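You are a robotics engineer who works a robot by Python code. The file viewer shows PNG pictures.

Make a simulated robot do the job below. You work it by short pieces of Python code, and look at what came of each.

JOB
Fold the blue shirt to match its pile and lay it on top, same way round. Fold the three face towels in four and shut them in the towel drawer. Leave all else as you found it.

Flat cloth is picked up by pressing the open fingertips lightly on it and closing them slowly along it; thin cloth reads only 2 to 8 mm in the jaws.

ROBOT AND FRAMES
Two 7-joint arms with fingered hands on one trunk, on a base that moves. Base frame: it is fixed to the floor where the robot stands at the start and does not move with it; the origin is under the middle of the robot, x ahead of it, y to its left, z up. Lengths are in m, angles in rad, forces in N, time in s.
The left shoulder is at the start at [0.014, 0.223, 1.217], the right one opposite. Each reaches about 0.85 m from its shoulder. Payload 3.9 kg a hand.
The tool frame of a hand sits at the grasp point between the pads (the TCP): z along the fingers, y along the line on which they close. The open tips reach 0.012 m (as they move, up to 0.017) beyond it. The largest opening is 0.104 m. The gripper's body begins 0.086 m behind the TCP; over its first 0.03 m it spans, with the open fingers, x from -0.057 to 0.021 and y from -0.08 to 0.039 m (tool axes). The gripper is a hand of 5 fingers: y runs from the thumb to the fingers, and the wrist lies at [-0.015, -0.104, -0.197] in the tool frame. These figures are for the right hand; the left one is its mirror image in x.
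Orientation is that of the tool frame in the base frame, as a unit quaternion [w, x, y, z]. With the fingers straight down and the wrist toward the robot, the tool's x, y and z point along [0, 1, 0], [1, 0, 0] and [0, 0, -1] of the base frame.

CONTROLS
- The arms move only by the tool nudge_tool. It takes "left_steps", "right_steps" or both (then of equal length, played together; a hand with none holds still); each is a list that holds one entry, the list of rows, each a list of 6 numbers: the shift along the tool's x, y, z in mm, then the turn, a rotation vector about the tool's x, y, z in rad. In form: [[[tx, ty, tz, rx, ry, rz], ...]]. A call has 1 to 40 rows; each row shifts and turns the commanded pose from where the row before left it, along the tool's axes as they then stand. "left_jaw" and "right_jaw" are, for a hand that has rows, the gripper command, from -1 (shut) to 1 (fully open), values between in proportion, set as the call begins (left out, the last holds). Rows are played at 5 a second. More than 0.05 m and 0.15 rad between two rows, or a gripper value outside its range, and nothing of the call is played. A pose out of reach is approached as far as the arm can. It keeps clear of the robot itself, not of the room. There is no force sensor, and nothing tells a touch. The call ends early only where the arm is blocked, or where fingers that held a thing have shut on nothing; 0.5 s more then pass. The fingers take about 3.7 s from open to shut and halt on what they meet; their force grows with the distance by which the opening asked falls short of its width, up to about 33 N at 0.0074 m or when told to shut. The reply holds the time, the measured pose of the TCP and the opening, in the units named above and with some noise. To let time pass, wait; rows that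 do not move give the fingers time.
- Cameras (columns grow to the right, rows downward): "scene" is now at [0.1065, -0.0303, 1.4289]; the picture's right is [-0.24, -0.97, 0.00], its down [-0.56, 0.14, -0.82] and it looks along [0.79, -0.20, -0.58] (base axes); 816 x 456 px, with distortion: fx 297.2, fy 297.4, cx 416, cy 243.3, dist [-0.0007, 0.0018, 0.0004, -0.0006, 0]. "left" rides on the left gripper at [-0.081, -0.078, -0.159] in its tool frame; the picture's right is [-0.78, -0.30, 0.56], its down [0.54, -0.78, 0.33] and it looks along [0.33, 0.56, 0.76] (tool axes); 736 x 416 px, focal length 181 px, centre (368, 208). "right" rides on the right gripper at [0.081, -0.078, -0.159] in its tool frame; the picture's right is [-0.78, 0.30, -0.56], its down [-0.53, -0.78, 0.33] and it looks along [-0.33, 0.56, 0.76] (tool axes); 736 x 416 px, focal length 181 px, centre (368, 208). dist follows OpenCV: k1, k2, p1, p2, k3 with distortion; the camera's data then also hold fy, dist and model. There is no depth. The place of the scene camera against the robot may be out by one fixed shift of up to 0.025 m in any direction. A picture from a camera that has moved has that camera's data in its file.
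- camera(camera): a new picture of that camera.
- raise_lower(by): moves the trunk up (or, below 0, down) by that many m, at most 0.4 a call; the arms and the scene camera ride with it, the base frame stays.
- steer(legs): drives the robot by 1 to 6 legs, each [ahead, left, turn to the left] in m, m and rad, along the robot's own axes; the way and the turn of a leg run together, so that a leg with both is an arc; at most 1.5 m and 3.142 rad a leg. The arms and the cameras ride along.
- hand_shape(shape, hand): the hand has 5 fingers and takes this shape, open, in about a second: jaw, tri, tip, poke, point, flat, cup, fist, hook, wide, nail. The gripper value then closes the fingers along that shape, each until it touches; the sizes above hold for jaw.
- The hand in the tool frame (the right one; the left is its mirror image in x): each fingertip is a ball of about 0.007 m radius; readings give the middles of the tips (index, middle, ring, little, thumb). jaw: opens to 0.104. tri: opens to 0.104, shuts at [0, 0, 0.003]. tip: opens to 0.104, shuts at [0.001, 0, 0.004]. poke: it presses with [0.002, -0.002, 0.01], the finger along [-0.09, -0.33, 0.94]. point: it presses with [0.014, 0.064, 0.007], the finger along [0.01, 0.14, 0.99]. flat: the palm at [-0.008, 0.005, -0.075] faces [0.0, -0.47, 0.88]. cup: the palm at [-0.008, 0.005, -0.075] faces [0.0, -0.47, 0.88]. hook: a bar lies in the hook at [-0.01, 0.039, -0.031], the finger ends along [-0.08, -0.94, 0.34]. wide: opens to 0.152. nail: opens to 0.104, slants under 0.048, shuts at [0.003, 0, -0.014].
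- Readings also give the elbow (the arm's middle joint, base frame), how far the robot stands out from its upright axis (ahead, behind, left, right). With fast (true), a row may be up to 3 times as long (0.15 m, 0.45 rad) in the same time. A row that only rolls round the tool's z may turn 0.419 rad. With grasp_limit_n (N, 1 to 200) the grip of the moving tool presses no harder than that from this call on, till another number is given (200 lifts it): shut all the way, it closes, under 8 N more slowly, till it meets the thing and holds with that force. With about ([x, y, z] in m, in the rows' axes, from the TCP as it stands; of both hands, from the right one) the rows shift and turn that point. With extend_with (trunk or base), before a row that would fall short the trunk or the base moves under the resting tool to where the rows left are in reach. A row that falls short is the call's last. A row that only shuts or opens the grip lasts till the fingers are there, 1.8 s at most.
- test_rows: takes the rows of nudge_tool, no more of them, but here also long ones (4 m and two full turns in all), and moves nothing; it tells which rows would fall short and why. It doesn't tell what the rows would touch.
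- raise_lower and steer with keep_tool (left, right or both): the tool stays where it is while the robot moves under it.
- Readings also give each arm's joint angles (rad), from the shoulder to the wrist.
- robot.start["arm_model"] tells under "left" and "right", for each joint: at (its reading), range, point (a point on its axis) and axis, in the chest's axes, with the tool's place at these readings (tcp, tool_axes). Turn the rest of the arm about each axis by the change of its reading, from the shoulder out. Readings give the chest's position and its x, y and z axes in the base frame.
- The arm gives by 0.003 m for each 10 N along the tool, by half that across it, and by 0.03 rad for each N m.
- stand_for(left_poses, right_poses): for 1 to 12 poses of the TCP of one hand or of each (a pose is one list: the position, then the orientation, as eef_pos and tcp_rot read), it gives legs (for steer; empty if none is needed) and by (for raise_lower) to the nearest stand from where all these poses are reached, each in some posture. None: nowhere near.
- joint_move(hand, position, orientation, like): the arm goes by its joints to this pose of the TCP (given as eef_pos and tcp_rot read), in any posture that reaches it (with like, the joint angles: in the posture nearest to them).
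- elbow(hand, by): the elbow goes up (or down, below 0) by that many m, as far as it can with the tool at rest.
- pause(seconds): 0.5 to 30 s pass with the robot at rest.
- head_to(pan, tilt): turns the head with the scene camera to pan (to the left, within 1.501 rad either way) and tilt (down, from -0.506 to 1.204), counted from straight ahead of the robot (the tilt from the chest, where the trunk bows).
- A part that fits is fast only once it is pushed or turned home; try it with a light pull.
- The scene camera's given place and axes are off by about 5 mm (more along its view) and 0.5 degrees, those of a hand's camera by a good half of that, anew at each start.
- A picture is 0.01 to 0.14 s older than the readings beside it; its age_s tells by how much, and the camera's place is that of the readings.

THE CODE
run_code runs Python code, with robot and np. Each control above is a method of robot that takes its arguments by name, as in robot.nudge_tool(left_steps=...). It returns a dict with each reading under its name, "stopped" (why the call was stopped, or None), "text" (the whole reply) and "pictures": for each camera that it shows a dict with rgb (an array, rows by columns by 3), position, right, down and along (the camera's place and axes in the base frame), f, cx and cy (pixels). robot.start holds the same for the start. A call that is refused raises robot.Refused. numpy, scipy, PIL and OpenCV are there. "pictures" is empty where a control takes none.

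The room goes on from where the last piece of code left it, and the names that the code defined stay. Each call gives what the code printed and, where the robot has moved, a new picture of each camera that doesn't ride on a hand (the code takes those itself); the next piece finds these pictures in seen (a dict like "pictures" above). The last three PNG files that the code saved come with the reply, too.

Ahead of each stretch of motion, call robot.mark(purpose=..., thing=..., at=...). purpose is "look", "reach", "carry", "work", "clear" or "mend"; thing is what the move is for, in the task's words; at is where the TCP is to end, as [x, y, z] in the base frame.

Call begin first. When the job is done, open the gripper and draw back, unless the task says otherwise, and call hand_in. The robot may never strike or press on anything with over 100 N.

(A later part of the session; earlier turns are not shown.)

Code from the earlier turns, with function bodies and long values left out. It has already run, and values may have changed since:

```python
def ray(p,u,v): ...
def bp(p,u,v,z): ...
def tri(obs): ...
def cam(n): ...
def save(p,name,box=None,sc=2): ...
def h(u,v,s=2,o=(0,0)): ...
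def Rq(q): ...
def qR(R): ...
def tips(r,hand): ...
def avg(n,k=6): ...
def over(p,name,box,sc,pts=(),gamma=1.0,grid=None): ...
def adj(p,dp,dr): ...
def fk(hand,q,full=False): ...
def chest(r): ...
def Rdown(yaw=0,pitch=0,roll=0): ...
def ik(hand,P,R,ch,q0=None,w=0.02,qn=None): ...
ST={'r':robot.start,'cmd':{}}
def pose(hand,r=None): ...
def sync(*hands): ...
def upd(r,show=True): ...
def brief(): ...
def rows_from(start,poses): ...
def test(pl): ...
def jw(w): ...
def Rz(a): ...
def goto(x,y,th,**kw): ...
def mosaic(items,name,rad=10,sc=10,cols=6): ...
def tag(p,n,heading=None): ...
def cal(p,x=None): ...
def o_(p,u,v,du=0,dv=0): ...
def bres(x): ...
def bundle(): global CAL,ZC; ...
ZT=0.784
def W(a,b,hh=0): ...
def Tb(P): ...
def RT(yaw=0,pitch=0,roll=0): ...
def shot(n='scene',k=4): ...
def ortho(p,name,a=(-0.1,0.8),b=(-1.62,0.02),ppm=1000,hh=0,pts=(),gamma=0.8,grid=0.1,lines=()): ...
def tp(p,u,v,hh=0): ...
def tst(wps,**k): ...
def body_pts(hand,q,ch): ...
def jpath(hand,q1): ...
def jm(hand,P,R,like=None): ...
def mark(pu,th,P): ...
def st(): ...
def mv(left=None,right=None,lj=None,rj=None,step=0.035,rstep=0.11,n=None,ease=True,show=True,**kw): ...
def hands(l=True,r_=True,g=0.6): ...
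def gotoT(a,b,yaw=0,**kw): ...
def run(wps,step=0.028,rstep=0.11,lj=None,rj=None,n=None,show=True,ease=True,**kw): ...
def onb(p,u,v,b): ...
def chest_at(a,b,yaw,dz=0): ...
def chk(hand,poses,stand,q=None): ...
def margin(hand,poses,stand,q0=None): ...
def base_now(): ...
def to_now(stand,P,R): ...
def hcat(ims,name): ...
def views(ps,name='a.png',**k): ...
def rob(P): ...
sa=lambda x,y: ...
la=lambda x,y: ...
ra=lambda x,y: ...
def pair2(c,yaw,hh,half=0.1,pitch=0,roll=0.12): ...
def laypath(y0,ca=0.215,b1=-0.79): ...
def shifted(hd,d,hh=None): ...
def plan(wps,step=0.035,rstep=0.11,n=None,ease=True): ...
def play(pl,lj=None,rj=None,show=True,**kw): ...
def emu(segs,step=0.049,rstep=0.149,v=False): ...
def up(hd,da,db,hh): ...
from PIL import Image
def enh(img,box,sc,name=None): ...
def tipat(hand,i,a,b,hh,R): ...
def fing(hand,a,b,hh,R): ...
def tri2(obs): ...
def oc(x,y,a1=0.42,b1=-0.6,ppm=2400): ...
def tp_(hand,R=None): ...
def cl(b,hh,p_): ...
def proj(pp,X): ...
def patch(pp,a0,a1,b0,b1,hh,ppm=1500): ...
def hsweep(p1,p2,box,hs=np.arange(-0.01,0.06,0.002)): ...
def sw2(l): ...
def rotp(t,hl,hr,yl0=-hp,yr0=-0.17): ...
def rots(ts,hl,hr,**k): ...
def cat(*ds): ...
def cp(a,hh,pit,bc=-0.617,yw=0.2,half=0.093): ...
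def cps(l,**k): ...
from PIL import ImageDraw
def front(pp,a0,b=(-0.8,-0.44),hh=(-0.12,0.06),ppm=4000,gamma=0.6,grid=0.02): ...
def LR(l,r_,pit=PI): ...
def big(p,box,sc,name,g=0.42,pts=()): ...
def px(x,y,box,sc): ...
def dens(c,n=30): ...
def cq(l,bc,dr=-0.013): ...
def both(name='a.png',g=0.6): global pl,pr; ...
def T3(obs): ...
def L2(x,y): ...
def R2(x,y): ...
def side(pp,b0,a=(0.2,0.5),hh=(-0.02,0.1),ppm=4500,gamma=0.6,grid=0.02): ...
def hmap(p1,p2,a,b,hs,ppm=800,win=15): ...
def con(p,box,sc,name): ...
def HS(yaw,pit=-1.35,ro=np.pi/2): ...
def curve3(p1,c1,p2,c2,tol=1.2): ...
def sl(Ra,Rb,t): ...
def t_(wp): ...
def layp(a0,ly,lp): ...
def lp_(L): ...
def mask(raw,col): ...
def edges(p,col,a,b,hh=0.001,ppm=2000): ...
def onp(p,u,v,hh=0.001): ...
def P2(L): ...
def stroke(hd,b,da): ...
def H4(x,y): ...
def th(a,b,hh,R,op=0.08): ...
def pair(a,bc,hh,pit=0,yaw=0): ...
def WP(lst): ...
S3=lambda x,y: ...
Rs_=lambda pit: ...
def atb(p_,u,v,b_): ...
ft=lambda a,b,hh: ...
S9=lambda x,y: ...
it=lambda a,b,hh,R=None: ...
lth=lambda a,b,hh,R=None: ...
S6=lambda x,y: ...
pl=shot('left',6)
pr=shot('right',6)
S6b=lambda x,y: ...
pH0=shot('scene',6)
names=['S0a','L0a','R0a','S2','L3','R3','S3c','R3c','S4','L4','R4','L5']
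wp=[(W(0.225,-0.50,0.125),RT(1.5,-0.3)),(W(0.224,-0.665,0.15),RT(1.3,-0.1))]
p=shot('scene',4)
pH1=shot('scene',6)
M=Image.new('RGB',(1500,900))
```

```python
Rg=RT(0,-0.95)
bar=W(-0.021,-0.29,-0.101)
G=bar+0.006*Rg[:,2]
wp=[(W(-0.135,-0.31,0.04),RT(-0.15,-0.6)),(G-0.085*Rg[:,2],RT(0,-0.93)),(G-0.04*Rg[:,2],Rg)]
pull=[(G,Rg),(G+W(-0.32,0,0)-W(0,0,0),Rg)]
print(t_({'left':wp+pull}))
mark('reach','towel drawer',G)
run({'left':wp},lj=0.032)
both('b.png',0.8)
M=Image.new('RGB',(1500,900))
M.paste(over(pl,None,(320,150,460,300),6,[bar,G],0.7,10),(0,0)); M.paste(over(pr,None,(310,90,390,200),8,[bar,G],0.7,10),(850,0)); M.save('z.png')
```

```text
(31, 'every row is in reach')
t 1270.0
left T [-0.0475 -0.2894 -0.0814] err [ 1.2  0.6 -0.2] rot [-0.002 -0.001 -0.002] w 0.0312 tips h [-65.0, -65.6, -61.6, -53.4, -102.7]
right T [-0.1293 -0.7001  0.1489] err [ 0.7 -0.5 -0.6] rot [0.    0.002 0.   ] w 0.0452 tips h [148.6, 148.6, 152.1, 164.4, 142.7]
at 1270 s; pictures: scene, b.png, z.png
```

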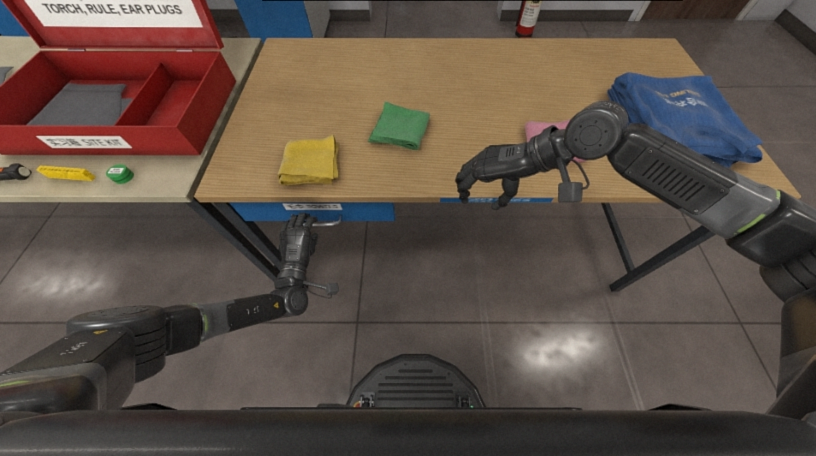

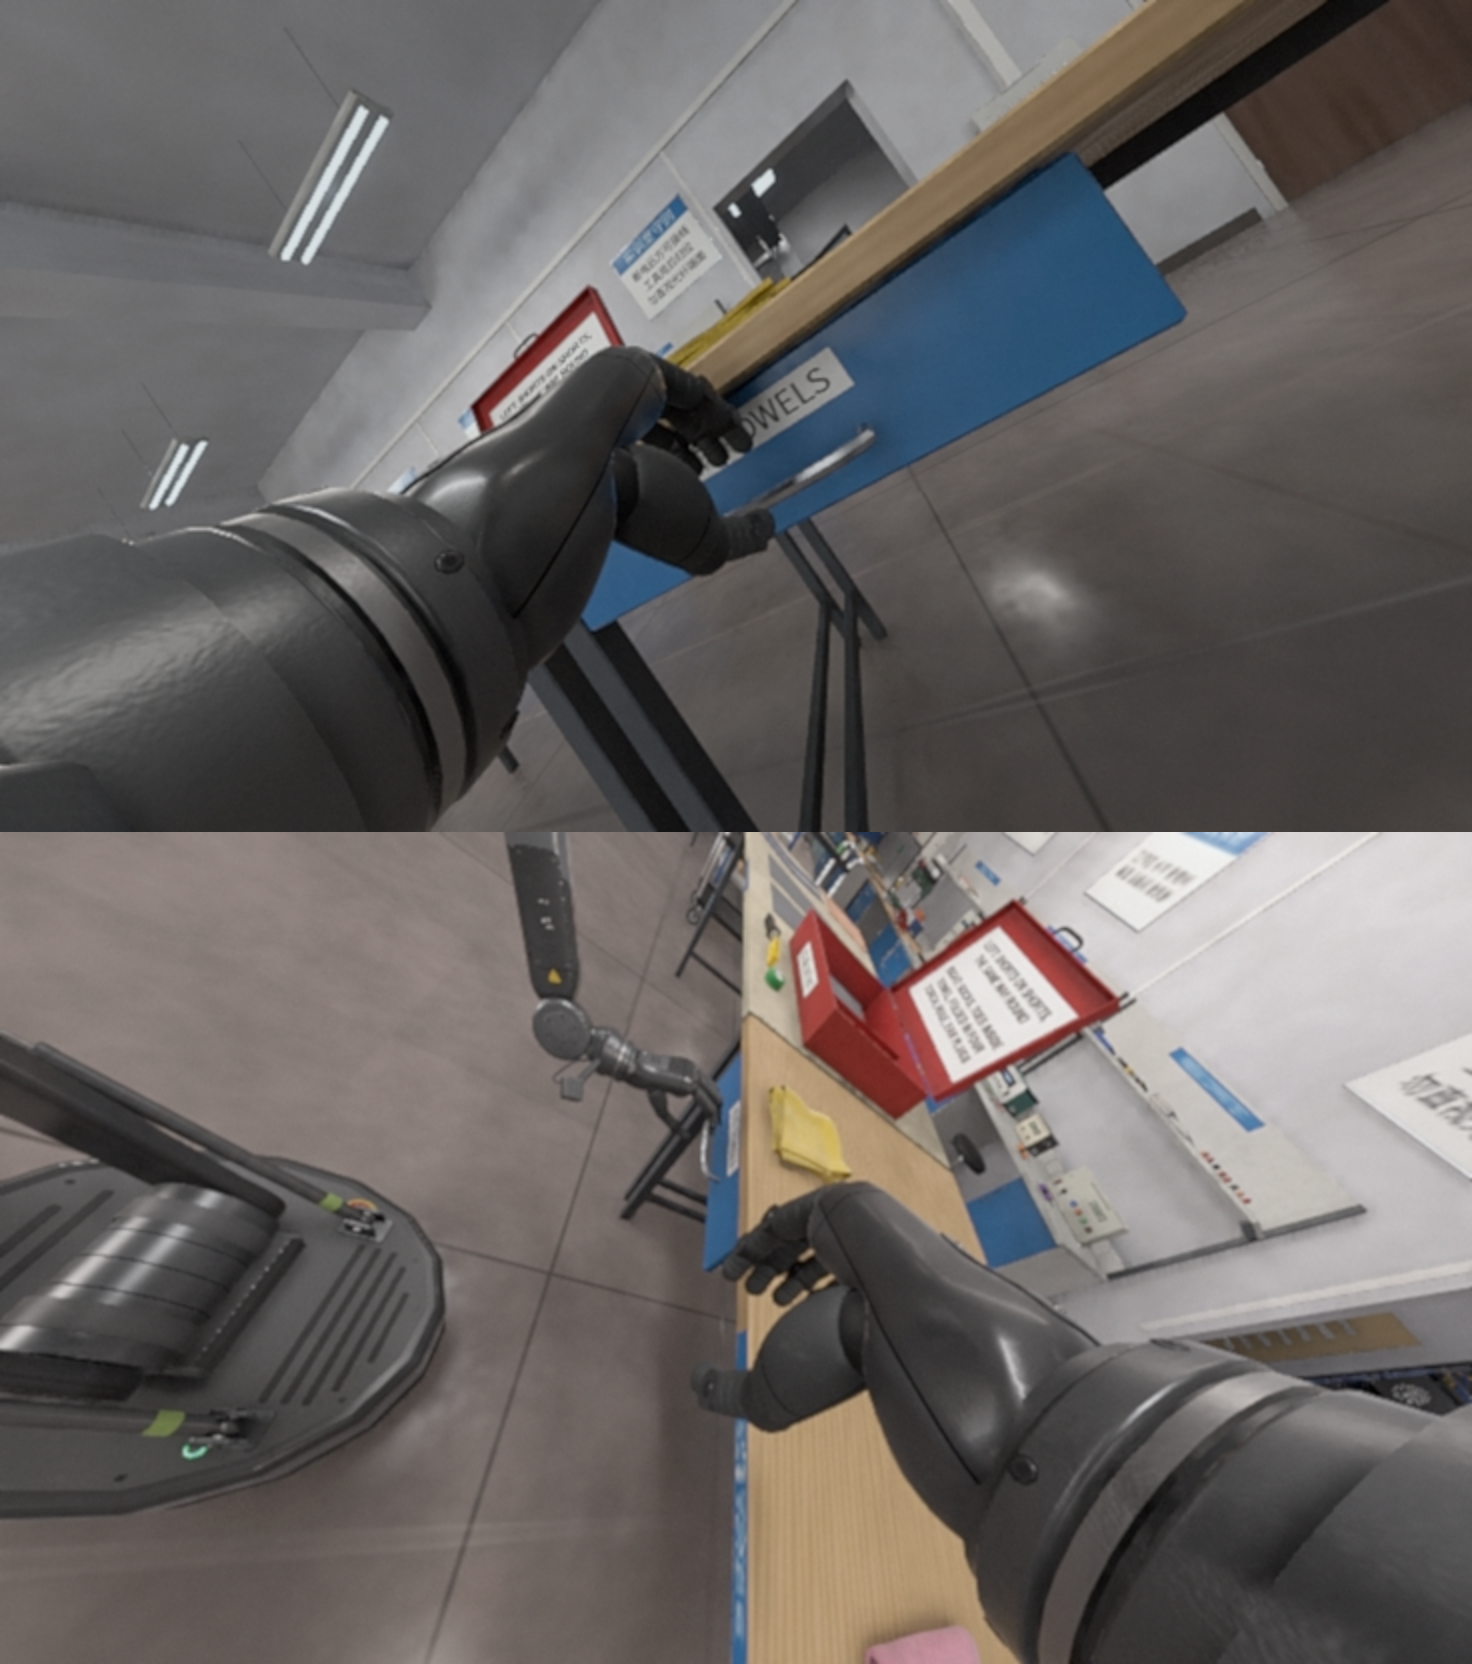

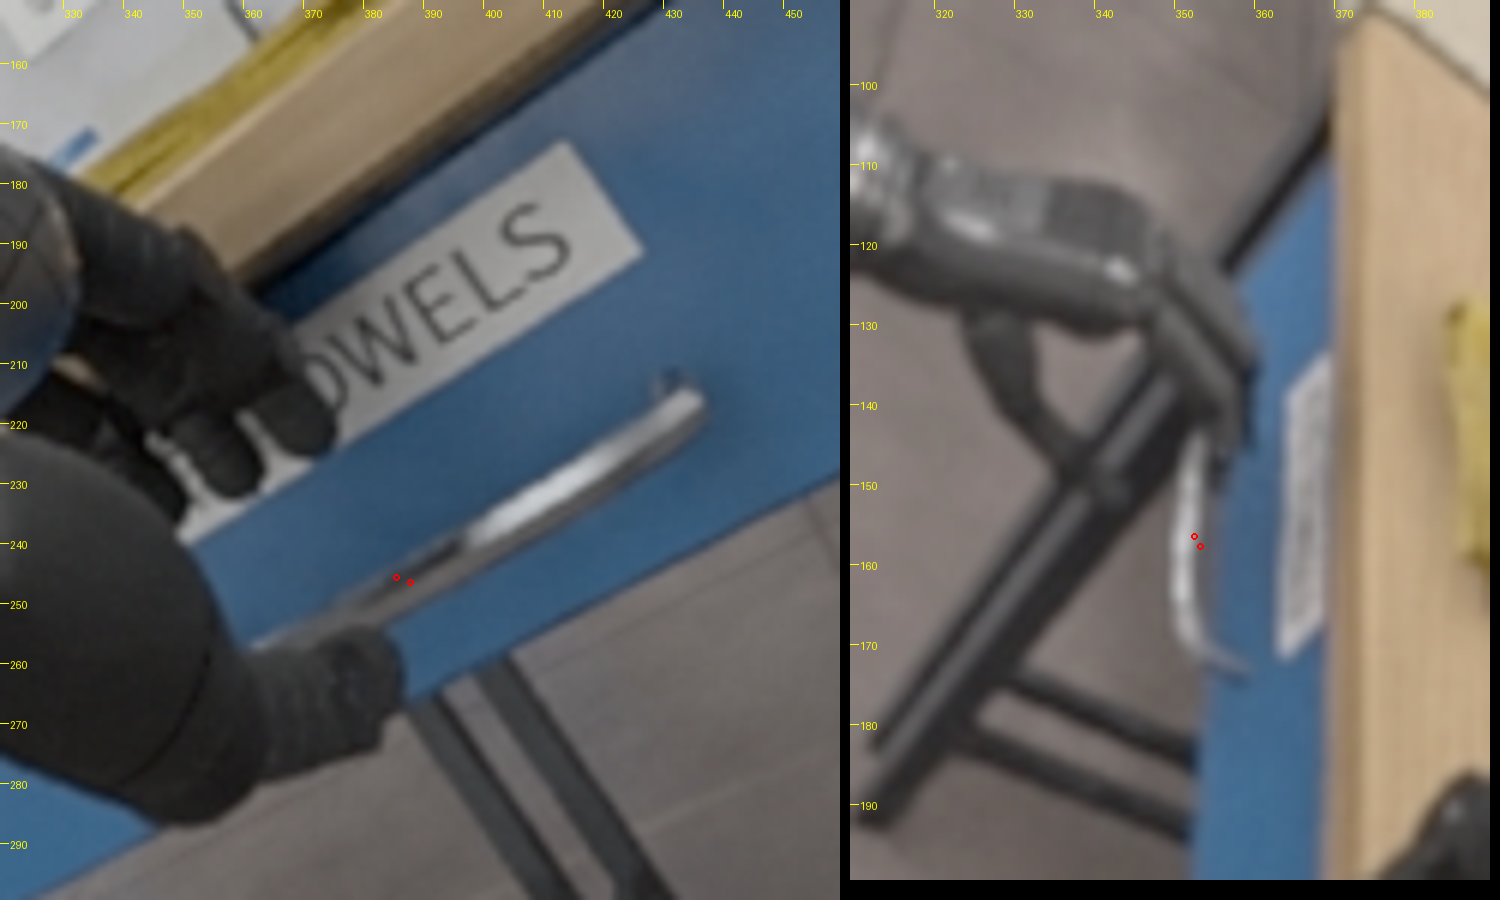

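```python
pl_shut=pl
print('shut corners',T3([L2(1185,316),R2(705,1271),(pH1,394.3,220.4)]))
da=W(1,0,0)-W(0,0,0)
G=bar+0.006*Rg[:,2]-0.001*da
mv(left=[(G,Rg)],n=4)
mv(left=[(G,Rg)],n=5,lj=0)
mark('work','towel drawer',G-0.06*da)
r=mv(left=[(G-0.06*da,Rg)],n=7)
both('b.png',0.8)
```

```text
shut corners (array([ 0.013, -0.508, -0.135]), [[0.2, 0.3], [-0.3, -0.2], [0.2, -0.4]])
t 1271.2
left T [-0.0163 -0.2897 -0.104 ] err [0.8 0.3 0.5] rot [-0.001 -0.001 -0.003] w 0.0312 tips h [-87.6, -88.2, -84.2, -75.9, -125.3]
right T [-0.1291 -0.7003  0.1489] err [ 0.9 -0.6 -0.6] rot [0.    0.002 0.   ] w 0.0452 tips h [148.6, 148.6, 152.1, 164.4, 142.7]
t 1273.2
left T [-0.0148 -0.2891 -0.1063] err [ 2.3  0.9 -1.8] rot [ 0.009  0.    -0.007] w 0.0 tips h [-105.3, -104.9, -101.4, -94.7, -114.2]
right T [-0.1285 -0.7001  0.1488] err [ 1.5 -0.4 -0.7] rot [0.    0.002 0.   ] w 0.0452 tips h [148.5, 148.5, 152.0, 164.3, 142.6]
t 1275.0
left T [-0.0711 -0.289  -0.1062] err [ 6.   1.  -1.7] rot [ 0.011 -0.001 -0.003] w 0.0 tips h [-105.2, -103.9, -101.6, -94.5, -114.1]
right T [-0.1282 -0.7002  0.1485] err [ 1.8 -0.5 -1. ] rot [-0.002  0.002  0.   ] w 0.0452 tips h [148.1, 148.2, 151.6, 163.9, 142.3]
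at 1275 s; pictures: scene, b.png
```

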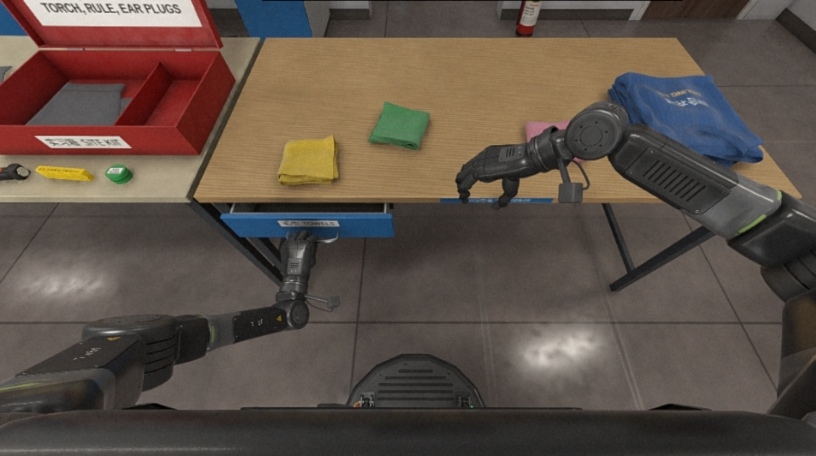

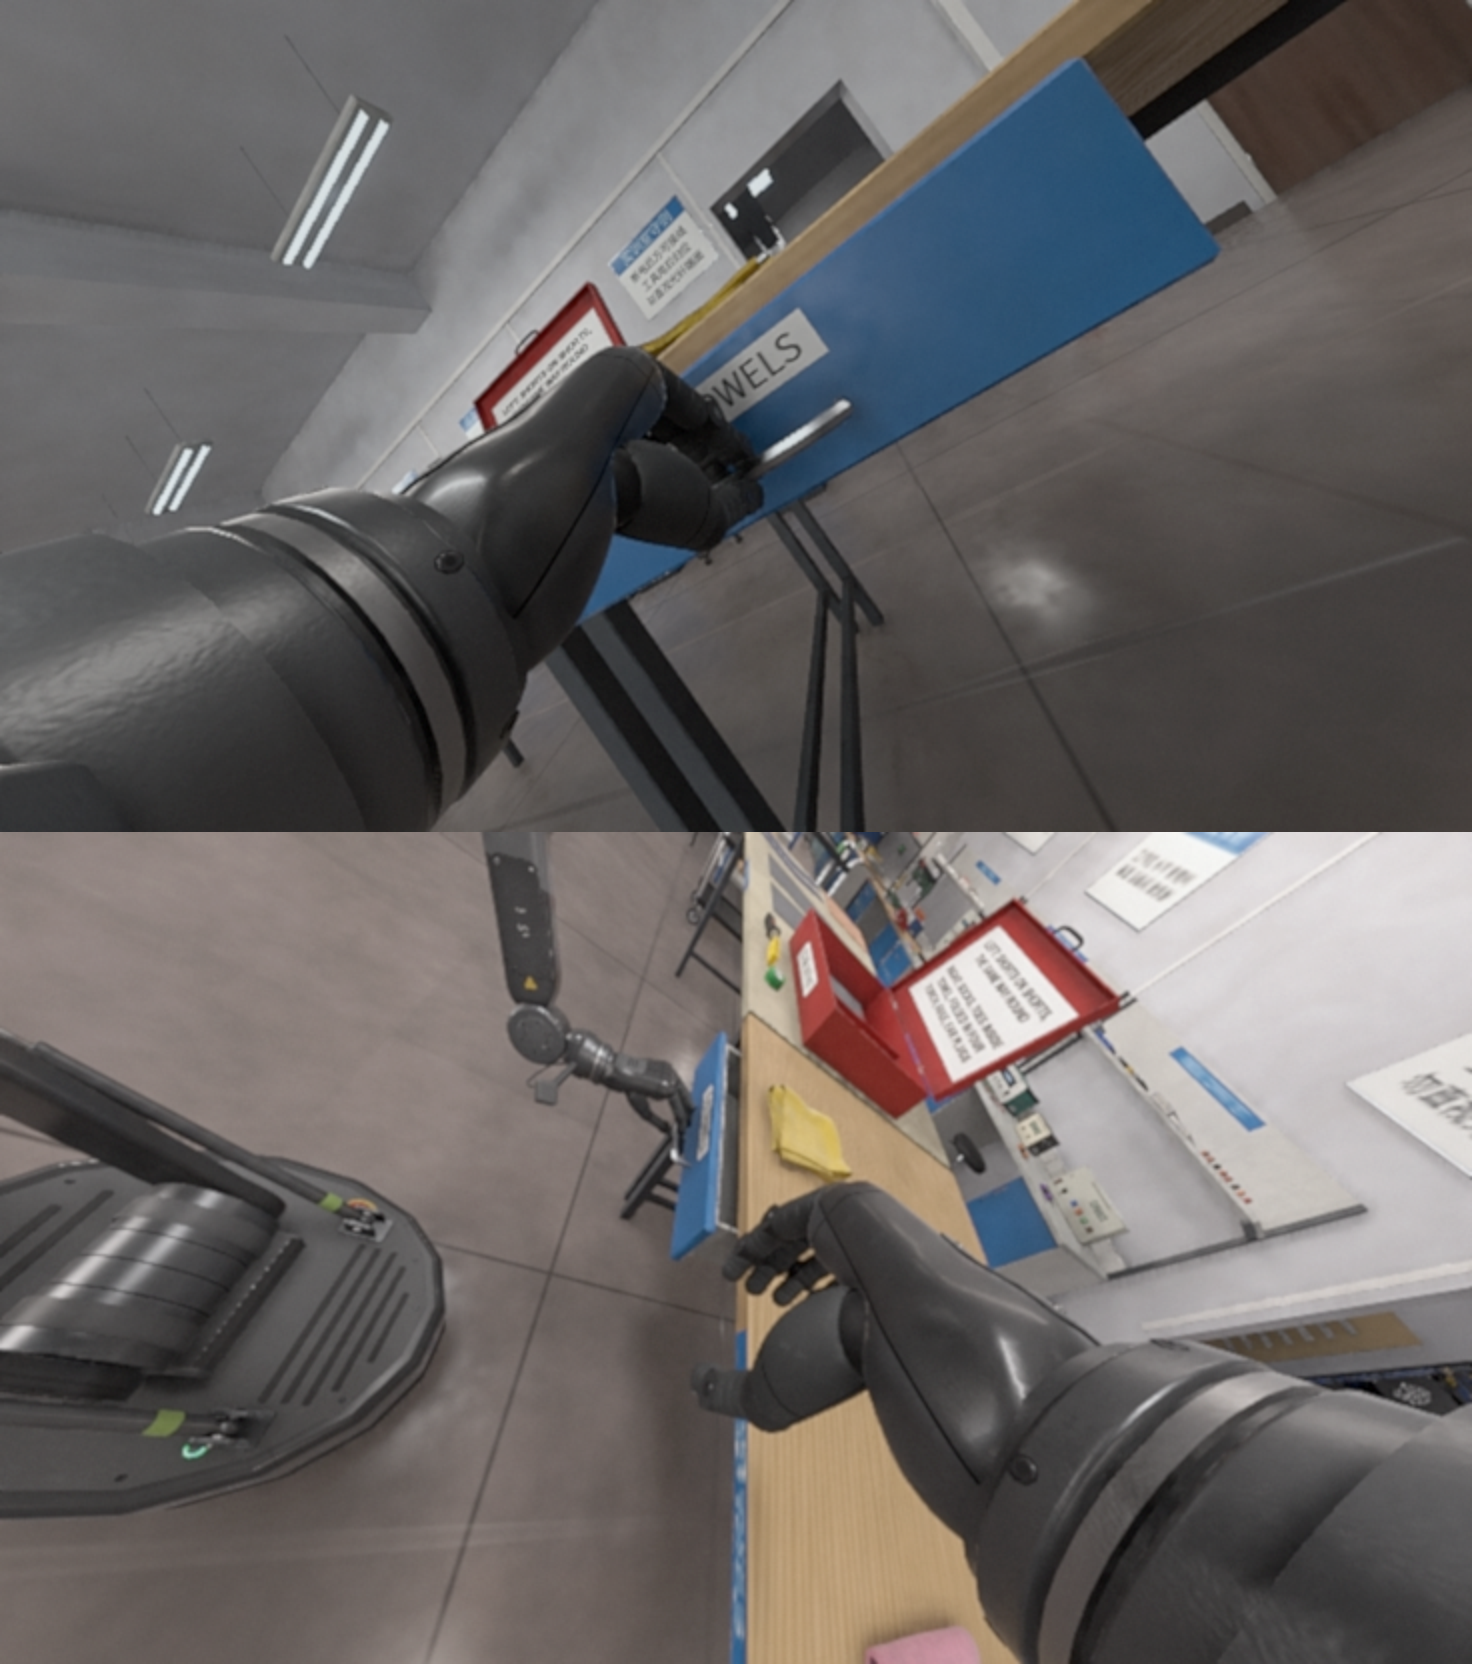

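```python
mark('work','towel drawer',G-0.21*da)
r=mv(left=[(G-0.21*da,Rg)],n=11)
p=shot('scene',4); over(p,'s.png',(160,170,440,330),5,grid=10)
both('b.png',0.7)
```

```text
t 1277.6
left T [-0.2197 -0.2886 -0.1062] err [ 7.4  1.4 -1.7] rot [ 0.013 -0.002 -0.002] w 0.0 tips h [-104.3, -104.7, -99.9, -94.5, -114.1]
right T [-0.1285 -0.6998  0.1486] err [ 1.5 -0.1 -0.9] rot [-0.002  0.002  0.   ] w 0.0452 tips h [148.2, 148.3, 151.7, 164.0, 142.4]
at 1278 s; pictures: scene, s.png, b.png
```

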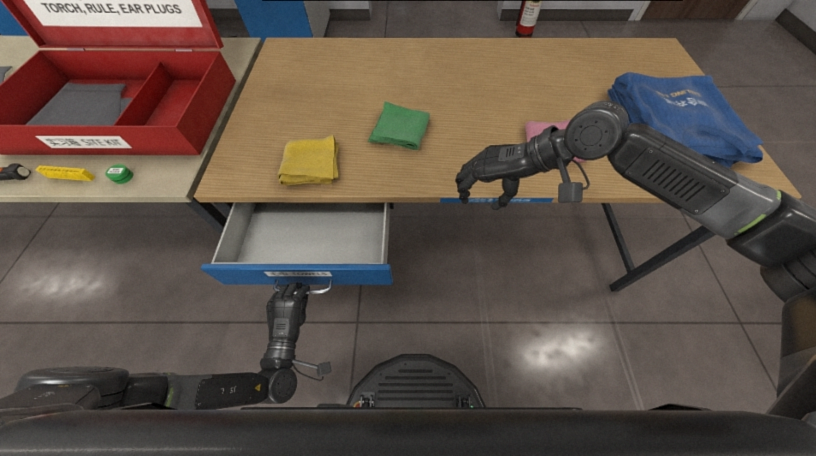

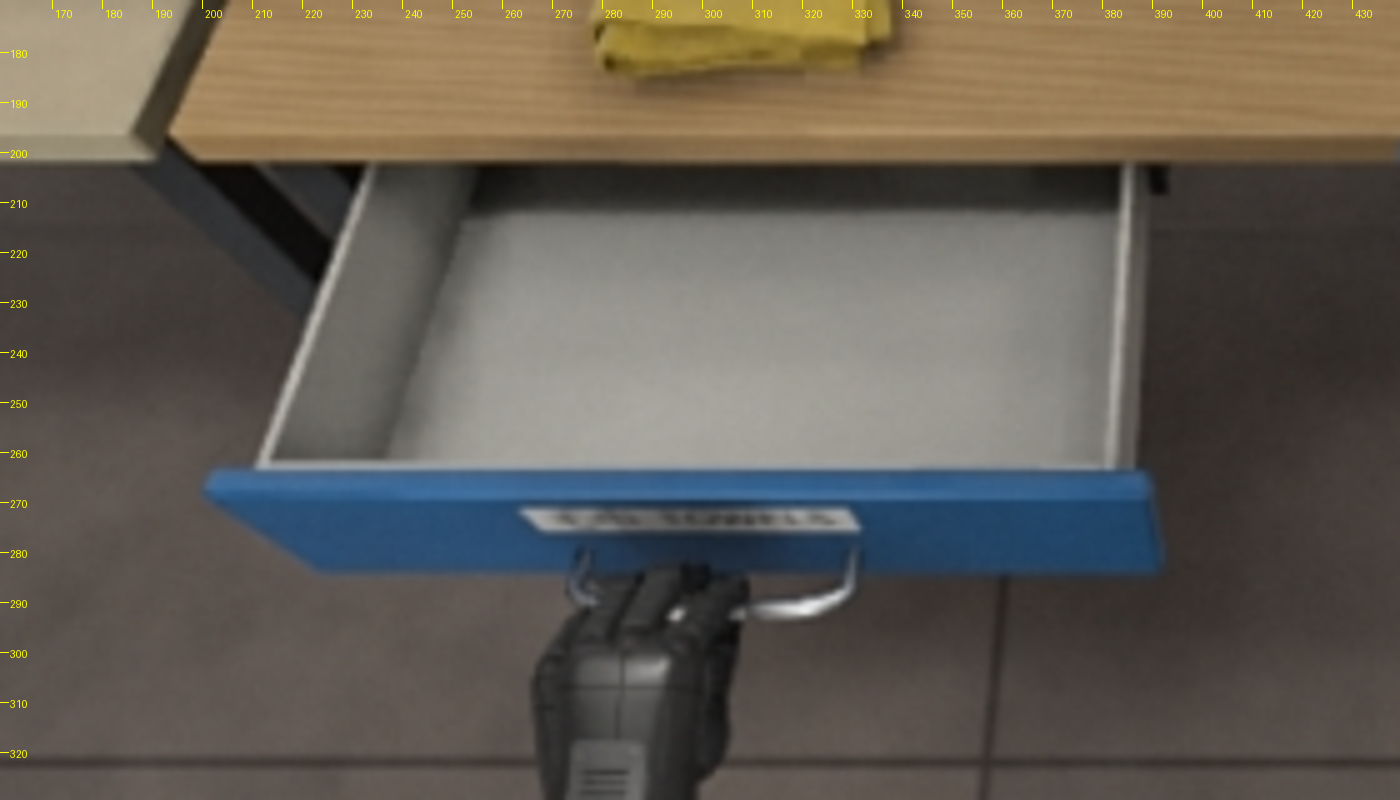

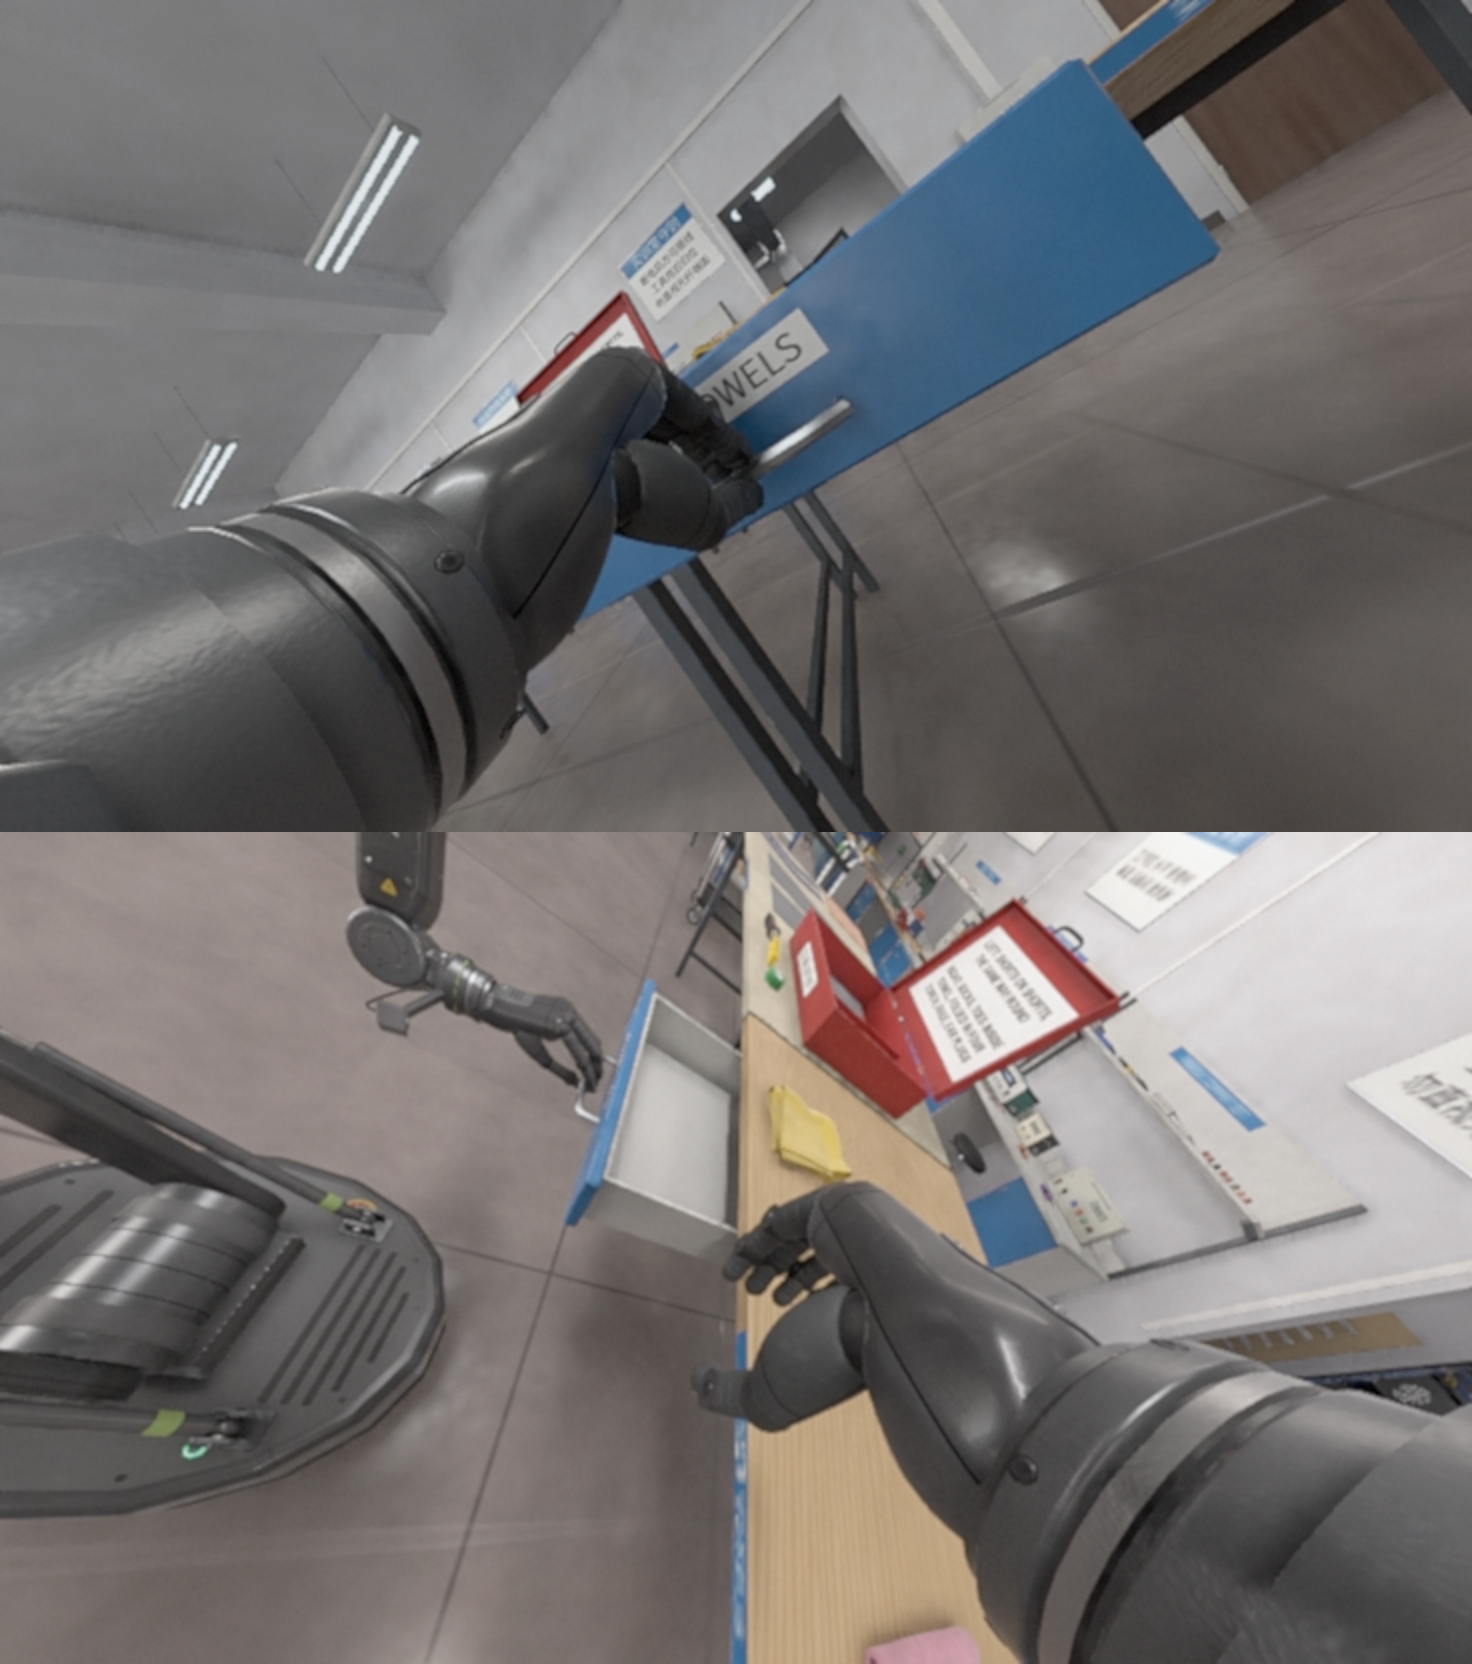

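```python
S5=lambda x,y:(p,160+x/5-0.5,170+y/5-0.5)
print('inner top front-left',T3([S5(268,462),R2(656,1000)]))
print('inner top front-right',T3([S5(1107,466),R2(603,1174)]))
print('floor left edge',curve3(pr,[R2(646,1043)[1:],R2(690,1068)[1:],R2(728,1092)[1:]],p,[S5(370,520)[1:],S5(382,458)[1:],S5(462,214)[1:],S5(480,165)[1:]]))
d=0.21
for k in range(4):
    d+=0.025
    r=mv(left=[(G-d*da,Rg)],n=3,show=False)
    e=(pose('left')[0]-ST['cmd']['left'][0])@da
    print(round(d,3),round(e*1000,1),r['stopped'])
    if e>0.012 or r['stopped']: break
st()
p=shot('scene',4); over(p,'s.png',(140,170,440,380),4.5,grid=10)
both('b.png',0.7)
```

```text
inner top front-left (array([-0.168, -0.072, -0.05 ]), [[0.1, 0.5], [0.4, -0.0]])
inner top front-right (array([-0.177, -0.489, -0.037]), [[0.3, 0.6], [0.8, -0.2]])
floor left edge [((322.75, 105.25), [-0.153, -0.078, -0.127], 0.0), ((344.75, 117.75), [-0.061, -0.079, -0.121], 0.2), ((363.75, 129.75), [0.031, -0.08, -0.12], 0.3)]
0.235 8.2 None
0.26 7.6 None
0.285 8.2 None
0.31 8.2 None
left T [-0.3189 -0.2887 -0.1059] err [ 8.2  1.3 -1.4] rot [ 0.015 -0.001 -0.004] w 0.0 tips h [-104.5, -104.1, -100.1, -94.1, -114.4]
right T [-0.1284 -0.7     0.1485] err [ 1.6 -0.3 -1. ] rot [-0.002  0.002  0.   ] w 0.0452 tips h [148.1, 148.2, 151.6, 163.9, 142.3]
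at 1282 s; pictures: scene, s.png, b.png
```

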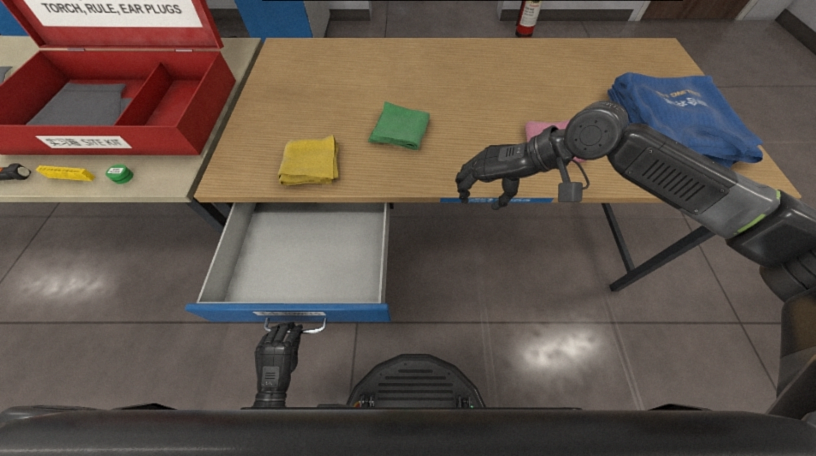

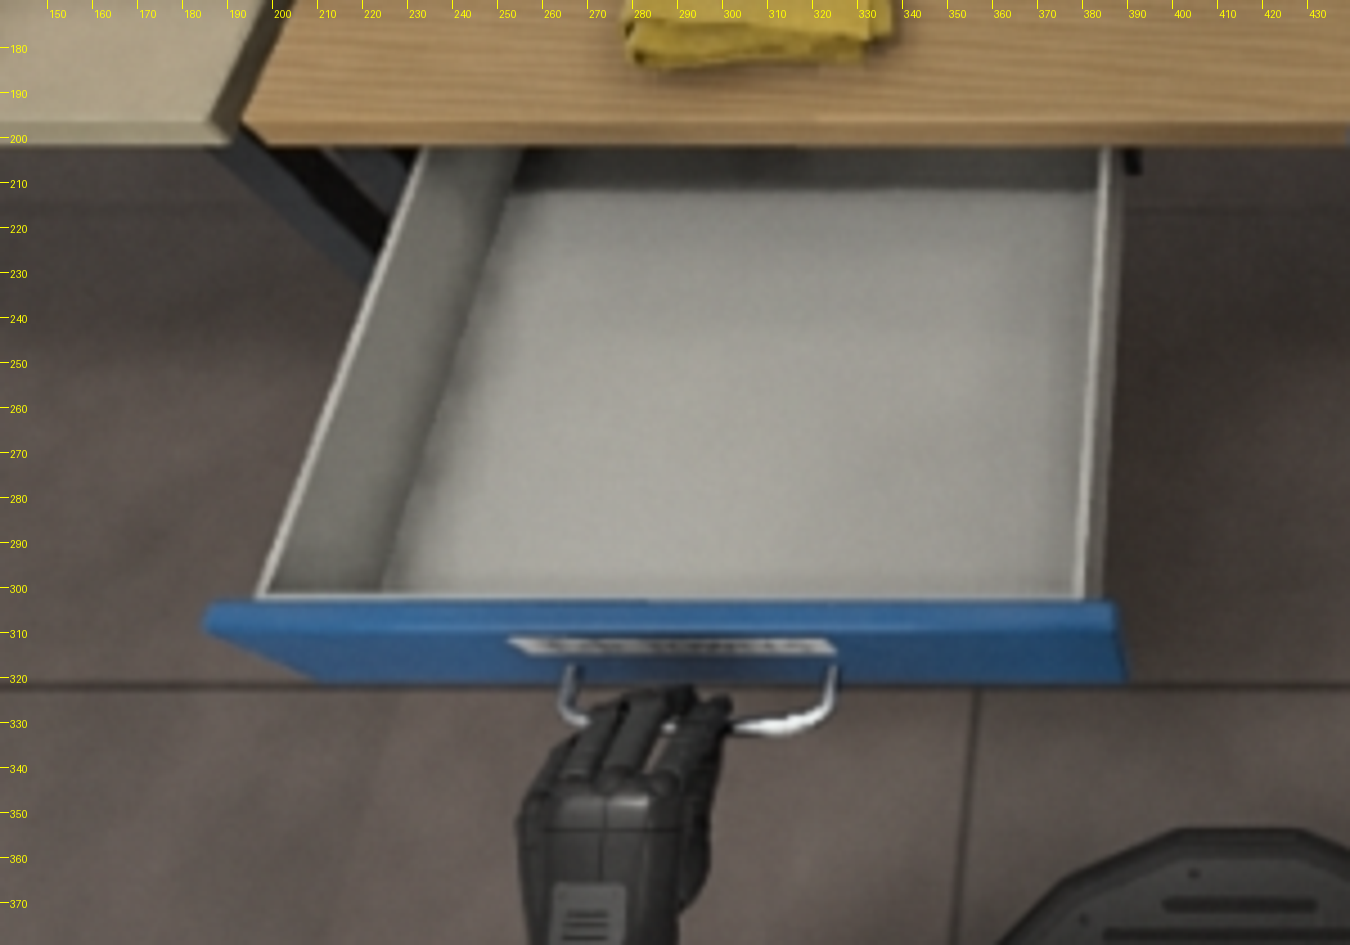

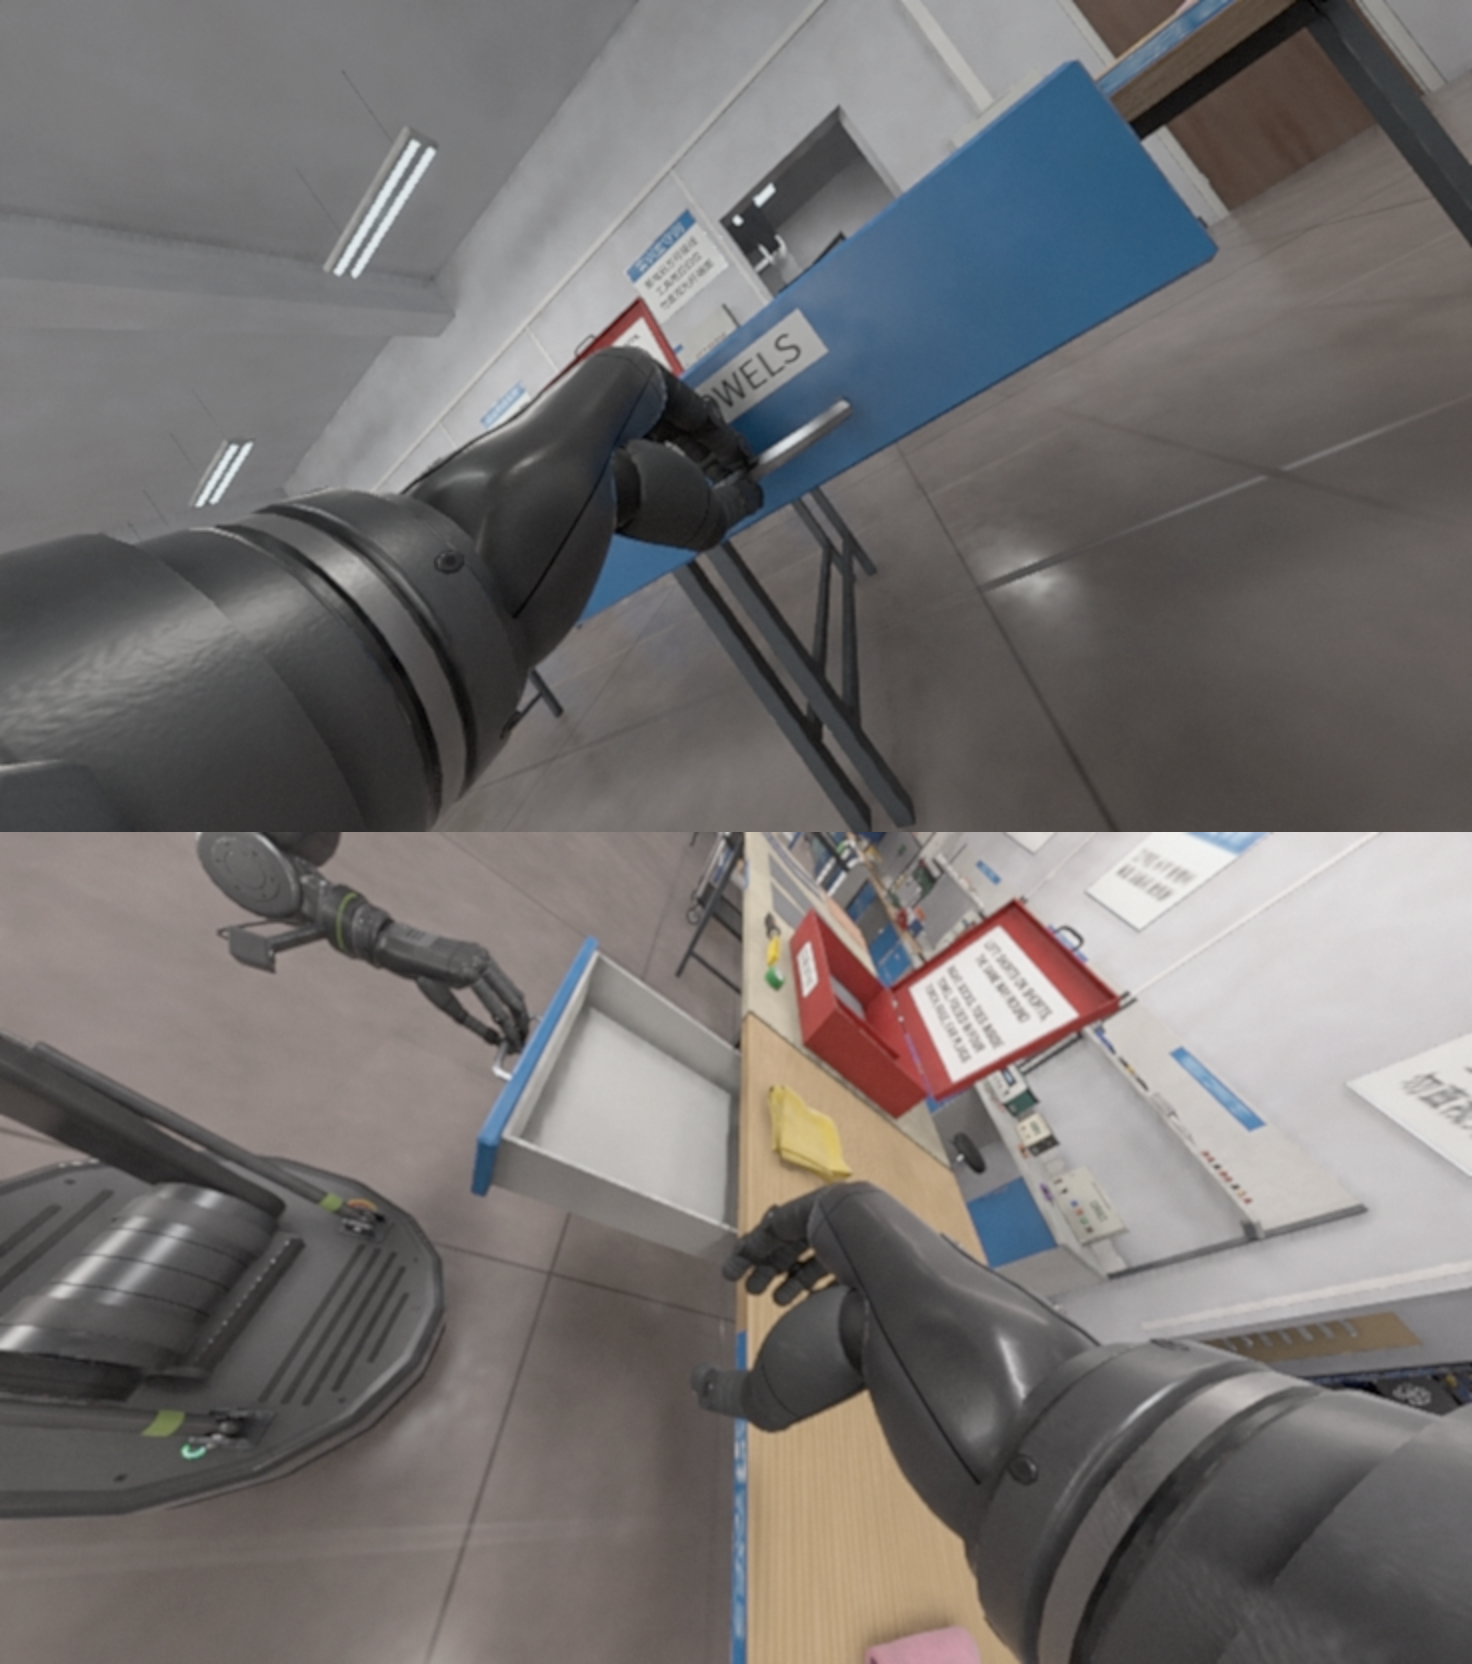

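```python
print(t_({'left':[(G-0.38*da,Rg)]}))
mark('work','towel drawer',G-0.37*da)
for k in range(4):
    d+=0.015
    r=run({'left':[(G-d*da,Rg)]},n=2,show=False)
    e=(pose('left')[0]-ST['cmd']['left'][0])@da
    print(round(d,3),round(e*1000,1),r['stopped'])
    if e>0.011 or r['stopped']: break
st()
p=shot('scene',4); over(p,'s.png',(140,170,440,380),4.5,grid=10)
both('b.png',0.7)
```

```text
(4, 'every row is in reach')
0.325 7.7 None
0.34 7.8 None
0.355 7.8 None
0.37 8.2 None
left T [-0.3789 -0.2885 -0.1059] err [ 8.2  1.5 -1.4] rot [ 0.015 -0.004 -0.009] w 0.0 tips h [-104.5, -103.5, -99.8, -94.1, -114.4]
right T [-0.1289 -0.6998  0.1488] err [ 1.1 -0.1 -0.7] rot [-0.002  0.002  0.   ] w 0.0452 tips h [148.4, 148.5, 151.9, 164.2, 142.6]
at 1285 s; pictures: scene, s.png, b.png
```

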